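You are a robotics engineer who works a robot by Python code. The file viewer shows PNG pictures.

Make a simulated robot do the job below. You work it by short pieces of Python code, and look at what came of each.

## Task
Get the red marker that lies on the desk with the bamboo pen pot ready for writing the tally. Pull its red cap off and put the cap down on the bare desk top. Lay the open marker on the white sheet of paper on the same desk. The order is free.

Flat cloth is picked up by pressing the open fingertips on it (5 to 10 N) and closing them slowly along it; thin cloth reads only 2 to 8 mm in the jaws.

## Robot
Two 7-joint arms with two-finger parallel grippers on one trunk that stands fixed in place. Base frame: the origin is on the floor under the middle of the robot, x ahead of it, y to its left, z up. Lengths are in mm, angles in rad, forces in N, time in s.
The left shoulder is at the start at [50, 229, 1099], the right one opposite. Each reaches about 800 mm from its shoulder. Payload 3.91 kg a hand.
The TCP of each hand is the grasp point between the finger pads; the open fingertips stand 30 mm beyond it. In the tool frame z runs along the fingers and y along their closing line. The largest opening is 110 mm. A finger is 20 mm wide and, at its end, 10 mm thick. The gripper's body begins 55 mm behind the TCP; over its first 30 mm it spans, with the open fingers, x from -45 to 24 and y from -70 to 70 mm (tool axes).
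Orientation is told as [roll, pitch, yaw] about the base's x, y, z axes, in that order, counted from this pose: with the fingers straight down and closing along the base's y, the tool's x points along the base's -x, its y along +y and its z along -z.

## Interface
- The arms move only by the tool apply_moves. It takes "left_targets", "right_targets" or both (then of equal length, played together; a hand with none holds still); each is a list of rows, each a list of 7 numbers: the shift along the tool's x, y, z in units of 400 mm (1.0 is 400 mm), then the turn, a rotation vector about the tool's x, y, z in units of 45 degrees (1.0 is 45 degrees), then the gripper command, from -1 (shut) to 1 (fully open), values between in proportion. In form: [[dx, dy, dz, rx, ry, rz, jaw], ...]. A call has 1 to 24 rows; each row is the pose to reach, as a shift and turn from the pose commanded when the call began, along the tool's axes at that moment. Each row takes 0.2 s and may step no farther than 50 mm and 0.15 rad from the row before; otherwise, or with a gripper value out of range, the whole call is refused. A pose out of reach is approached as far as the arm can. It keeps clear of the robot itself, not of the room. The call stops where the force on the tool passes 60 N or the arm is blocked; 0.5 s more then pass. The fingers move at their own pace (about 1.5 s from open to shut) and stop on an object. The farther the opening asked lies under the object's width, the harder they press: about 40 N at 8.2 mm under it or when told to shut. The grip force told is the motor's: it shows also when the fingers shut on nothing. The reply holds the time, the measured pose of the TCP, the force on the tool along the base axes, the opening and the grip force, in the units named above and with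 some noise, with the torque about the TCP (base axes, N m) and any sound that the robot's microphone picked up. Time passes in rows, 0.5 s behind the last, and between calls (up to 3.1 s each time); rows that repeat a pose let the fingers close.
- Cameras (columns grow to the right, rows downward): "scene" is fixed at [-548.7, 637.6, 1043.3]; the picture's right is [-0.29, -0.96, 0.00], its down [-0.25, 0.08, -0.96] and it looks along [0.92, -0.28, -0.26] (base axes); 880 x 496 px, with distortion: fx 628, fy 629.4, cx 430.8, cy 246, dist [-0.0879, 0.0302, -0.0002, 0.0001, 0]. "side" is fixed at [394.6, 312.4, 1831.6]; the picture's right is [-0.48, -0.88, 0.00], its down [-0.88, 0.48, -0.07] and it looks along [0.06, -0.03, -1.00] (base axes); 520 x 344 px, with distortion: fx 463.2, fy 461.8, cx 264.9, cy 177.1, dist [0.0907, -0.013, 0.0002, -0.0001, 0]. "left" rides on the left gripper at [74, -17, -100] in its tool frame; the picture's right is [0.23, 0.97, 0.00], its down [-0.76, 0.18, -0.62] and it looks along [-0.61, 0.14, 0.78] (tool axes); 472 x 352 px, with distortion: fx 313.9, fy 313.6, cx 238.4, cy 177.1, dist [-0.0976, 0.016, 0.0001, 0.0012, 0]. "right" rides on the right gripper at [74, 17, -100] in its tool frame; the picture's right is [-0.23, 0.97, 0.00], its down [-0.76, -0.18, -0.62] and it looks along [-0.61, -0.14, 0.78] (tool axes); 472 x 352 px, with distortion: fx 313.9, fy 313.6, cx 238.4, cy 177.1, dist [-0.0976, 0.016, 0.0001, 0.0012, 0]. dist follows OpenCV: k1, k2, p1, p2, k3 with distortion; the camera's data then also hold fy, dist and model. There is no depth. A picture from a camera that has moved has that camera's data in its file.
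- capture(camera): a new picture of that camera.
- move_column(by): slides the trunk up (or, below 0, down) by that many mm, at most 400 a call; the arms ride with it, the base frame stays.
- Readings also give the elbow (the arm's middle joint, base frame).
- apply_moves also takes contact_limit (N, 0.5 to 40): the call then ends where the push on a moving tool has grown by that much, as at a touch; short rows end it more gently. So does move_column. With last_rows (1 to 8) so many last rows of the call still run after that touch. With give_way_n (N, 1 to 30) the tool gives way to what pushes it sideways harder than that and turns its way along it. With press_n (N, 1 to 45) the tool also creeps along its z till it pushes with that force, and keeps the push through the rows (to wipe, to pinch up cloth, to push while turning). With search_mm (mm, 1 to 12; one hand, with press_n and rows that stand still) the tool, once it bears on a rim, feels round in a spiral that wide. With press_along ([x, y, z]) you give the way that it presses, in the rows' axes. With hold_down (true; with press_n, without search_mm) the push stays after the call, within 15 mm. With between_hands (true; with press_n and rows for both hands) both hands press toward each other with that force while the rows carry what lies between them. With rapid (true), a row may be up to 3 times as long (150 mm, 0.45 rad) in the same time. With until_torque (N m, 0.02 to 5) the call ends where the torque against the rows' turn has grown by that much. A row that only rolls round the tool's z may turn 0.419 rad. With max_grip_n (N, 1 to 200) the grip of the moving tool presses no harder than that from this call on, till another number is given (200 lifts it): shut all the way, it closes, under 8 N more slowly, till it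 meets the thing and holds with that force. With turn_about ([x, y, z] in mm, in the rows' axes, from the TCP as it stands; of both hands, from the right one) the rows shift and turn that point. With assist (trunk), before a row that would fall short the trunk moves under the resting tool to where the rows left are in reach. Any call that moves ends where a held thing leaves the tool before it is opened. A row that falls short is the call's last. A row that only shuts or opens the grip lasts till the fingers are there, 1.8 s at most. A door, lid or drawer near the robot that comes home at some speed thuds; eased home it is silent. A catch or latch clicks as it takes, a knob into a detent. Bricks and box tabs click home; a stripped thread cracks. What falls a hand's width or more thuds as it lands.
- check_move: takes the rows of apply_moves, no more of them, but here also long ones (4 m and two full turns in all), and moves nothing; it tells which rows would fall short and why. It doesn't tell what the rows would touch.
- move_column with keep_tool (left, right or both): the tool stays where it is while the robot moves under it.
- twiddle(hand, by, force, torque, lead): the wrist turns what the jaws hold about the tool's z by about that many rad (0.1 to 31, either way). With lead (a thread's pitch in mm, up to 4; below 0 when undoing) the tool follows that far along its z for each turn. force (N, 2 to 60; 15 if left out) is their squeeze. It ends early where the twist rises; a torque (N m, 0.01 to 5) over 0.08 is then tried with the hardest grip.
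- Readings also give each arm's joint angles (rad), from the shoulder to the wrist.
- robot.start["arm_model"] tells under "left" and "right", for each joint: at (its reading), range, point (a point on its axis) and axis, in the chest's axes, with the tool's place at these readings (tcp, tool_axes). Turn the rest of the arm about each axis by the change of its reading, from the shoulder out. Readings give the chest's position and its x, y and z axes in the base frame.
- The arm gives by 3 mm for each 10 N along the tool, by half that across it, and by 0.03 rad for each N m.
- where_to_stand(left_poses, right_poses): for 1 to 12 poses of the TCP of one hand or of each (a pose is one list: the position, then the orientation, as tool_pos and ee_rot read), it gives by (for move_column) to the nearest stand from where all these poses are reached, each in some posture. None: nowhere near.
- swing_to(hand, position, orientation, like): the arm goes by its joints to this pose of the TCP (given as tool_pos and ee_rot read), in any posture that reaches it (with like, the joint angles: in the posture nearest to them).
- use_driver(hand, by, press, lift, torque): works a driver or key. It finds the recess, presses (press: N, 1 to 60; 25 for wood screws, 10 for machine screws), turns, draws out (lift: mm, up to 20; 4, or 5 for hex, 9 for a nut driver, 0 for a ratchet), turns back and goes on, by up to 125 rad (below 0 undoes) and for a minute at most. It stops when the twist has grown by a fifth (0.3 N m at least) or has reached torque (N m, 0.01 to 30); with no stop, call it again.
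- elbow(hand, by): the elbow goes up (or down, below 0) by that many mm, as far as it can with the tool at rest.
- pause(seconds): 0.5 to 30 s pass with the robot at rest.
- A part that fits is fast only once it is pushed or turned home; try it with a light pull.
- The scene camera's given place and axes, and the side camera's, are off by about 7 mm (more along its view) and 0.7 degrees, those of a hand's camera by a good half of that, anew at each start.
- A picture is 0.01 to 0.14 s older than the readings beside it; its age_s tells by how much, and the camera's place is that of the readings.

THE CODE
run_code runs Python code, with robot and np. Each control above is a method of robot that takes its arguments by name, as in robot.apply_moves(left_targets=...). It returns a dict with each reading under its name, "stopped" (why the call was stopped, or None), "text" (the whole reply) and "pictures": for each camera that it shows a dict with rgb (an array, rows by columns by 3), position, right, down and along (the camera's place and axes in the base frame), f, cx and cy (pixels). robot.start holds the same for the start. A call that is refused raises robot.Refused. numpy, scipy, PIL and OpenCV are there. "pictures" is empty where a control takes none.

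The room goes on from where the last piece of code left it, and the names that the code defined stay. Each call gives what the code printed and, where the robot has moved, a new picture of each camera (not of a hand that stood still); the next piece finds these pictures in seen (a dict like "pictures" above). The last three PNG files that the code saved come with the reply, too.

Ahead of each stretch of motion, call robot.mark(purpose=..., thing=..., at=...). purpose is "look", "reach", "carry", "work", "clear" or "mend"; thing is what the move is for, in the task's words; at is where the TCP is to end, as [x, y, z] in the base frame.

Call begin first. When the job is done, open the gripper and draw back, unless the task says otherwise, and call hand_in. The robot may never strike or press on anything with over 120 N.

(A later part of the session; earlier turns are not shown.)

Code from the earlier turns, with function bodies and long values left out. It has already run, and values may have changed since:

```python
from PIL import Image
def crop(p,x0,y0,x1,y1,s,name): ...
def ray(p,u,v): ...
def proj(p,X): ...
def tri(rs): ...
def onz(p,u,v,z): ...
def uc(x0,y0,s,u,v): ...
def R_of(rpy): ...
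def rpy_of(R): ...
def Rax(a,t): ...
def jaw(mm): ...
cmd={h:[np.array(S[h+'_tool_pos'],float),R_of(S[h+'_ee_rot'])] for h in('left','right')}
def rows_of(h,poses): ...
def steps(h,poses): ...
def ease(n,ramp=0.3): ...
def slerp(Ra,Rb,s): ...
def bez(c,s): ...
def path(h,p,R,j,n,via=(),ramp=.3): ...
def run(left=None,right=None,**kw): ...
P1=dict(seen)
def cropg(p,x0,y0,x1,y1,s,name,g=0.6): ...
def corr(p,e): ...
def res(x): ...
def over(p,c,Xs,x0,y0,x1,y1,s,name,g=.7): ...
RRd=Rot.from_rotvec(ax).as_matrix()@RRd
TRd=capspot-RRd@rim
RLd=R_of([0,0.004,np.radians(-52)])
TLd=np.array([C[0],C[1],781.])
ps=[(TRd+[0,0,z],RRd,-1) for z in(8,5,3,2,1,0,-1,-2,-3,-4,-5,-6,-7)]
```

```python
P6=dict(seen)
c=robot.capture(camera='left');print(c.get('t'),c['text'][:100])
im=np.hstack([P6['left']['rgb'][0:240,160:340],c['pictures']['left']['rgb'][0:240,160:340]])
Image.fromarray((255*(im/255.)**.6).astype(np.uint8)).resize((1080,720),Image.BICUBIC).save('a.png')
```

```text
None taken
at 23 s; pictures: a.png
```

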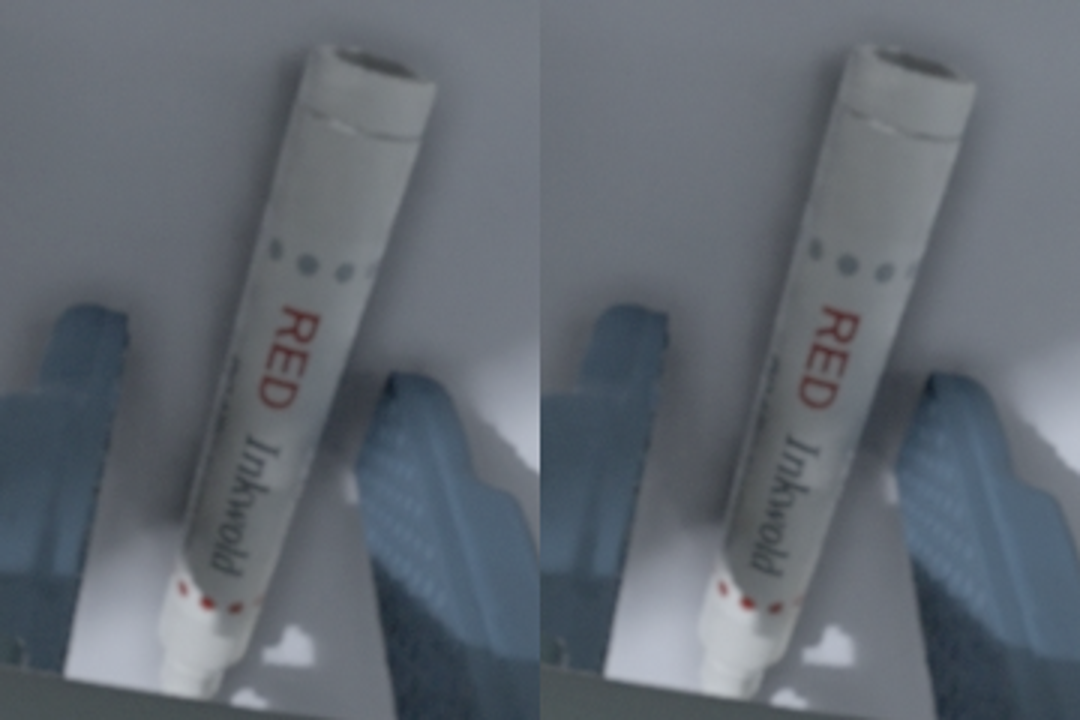

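```python
pL,RL_=cmd['left'];pR,RR_=cmd['right']
pl=path('left',pL+[-70,40,160],RL_,1,8,via=[pL+[0,0,110]])
pr=path('right',pR+[-60,-70,160],RR_,1,8,via=[pR+[0,0,110]])
pl=[(p_,R_,jaw(40) if i<2 else 1) for i,(p_,R_,_) in enumerate(pl)]
pr=[(p_,R_,jaw(45) if i<2 else 1) for i,(p_,R_,_) in enumerate(pr)]
print(steps('left',pl),steps('right',pr))
robot.mark(purpose='clear',thing='open marker and red cap',at=pl[-1][0].round().tolist())
r=run(left=pl,right=pr)
sc=robot.capture(camera='scene')['pictures']['scene'];sd_=robot.capture(camera='side')['pictures']['side']
cropg(sc,230,130,600,330,3,'a.png',1)
im=np.hstack([P1['side']['rgb'][40:330,130:360],sd_['rgb'][40:330,130:360]])
Image.fromarray(im).resize((1380,870),Image.BICUBIC).save('b.png')
```

```text
(np.float64(34.49679485138446), 0.0) (np.float64(34.69613513522007), 0.0)
t: 25.4
left_tool_pos: [351.7, 473.7, 942.2]
left_ee_rot: [-0.006, -0.004, -0.911]
left_wrist_force: [0.1, -0.4, 0.4]
left_moment: [-0.03, -0.02, 0.01]
left_opening: 109.6
left_finger_force: 0.1
left_joint angles: [1.059, 1.604, -0.965, 1.885, 1.623, -1.655, -0.623]
left_elbow: [61.9, 537.9, 1104.3]
right_tool_pos: [449.8, 122.9, 949.9]
right_ee_rot: [0.007, -0.356, 0.378]
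right_wrist_force: [0.6, 0.3, 0.4]
right_moment: [-0.01, 0.02, 0.03]
right_opening: 109.8
right_finger_force: 0.2
right_joint angles: [1.648, -0.023, -1.559, 1.511, -1.82, 1.438, -1.967]
right_elbow: [359.6, -202.3, 1121.3]
left joints allow a turn about the tool's z of: [2.269, -3.491]
right joints allow a turn about the tool's z of: [5.411, -1.047]
trunk travel left (down, up): [-318.0, 185.0]
chest position: [1.6, -0.1, 1097.4]
chest axes: [[1.0, 0.0, -0.0001], [0.0, 1.0, 0.0], [0.0001, 0.0, 1.0]]
at 25 s; pictures: scene, right, left, side, a.png, b.png
```

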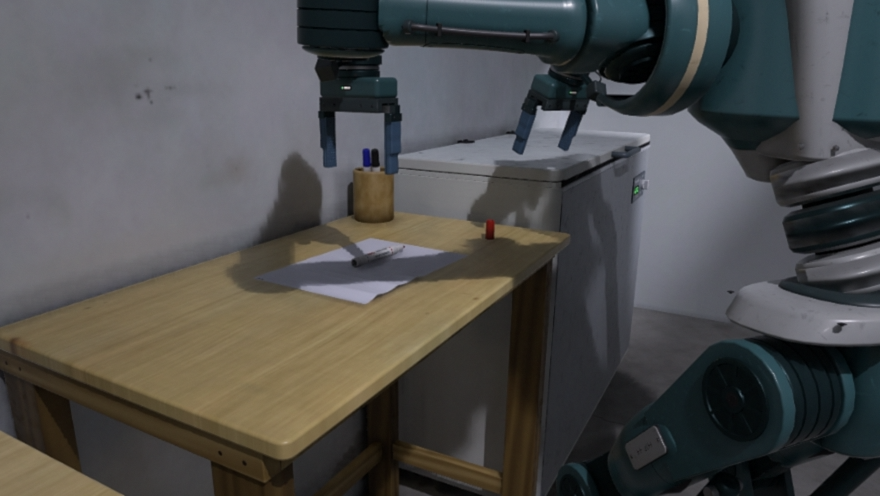

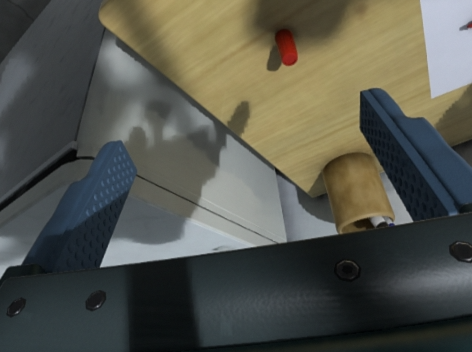

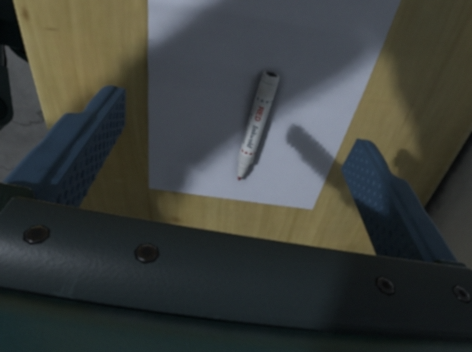

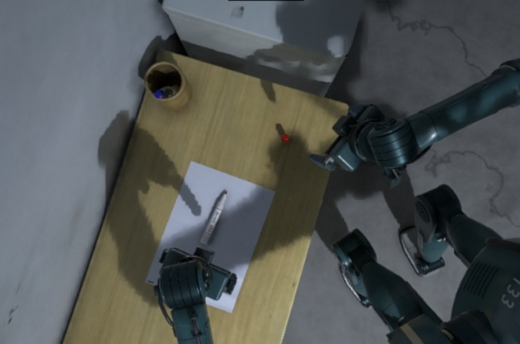

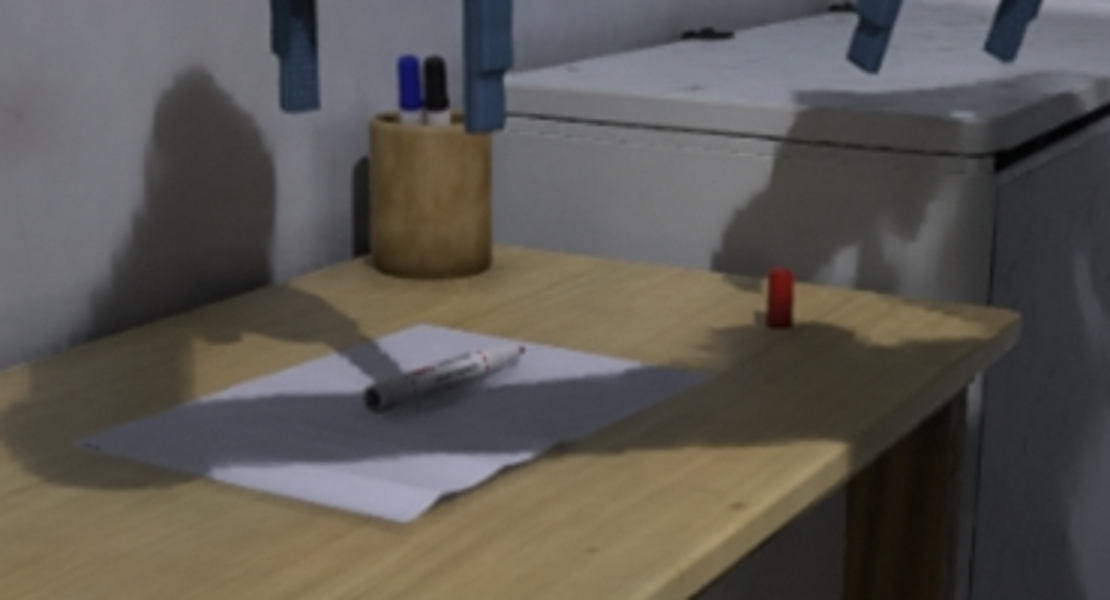

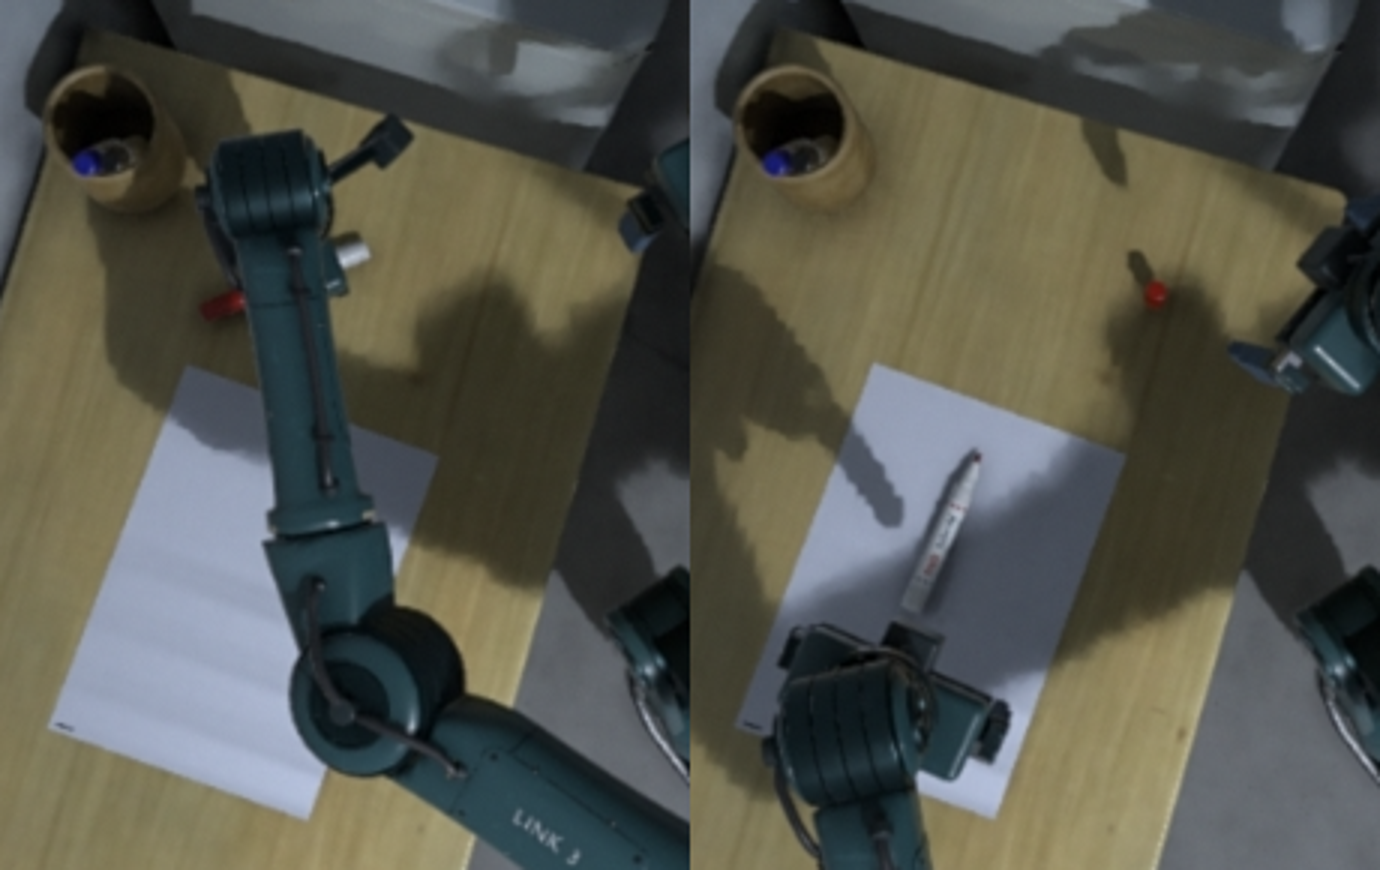

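Request:
hand_in()

```text
Handed in.
```

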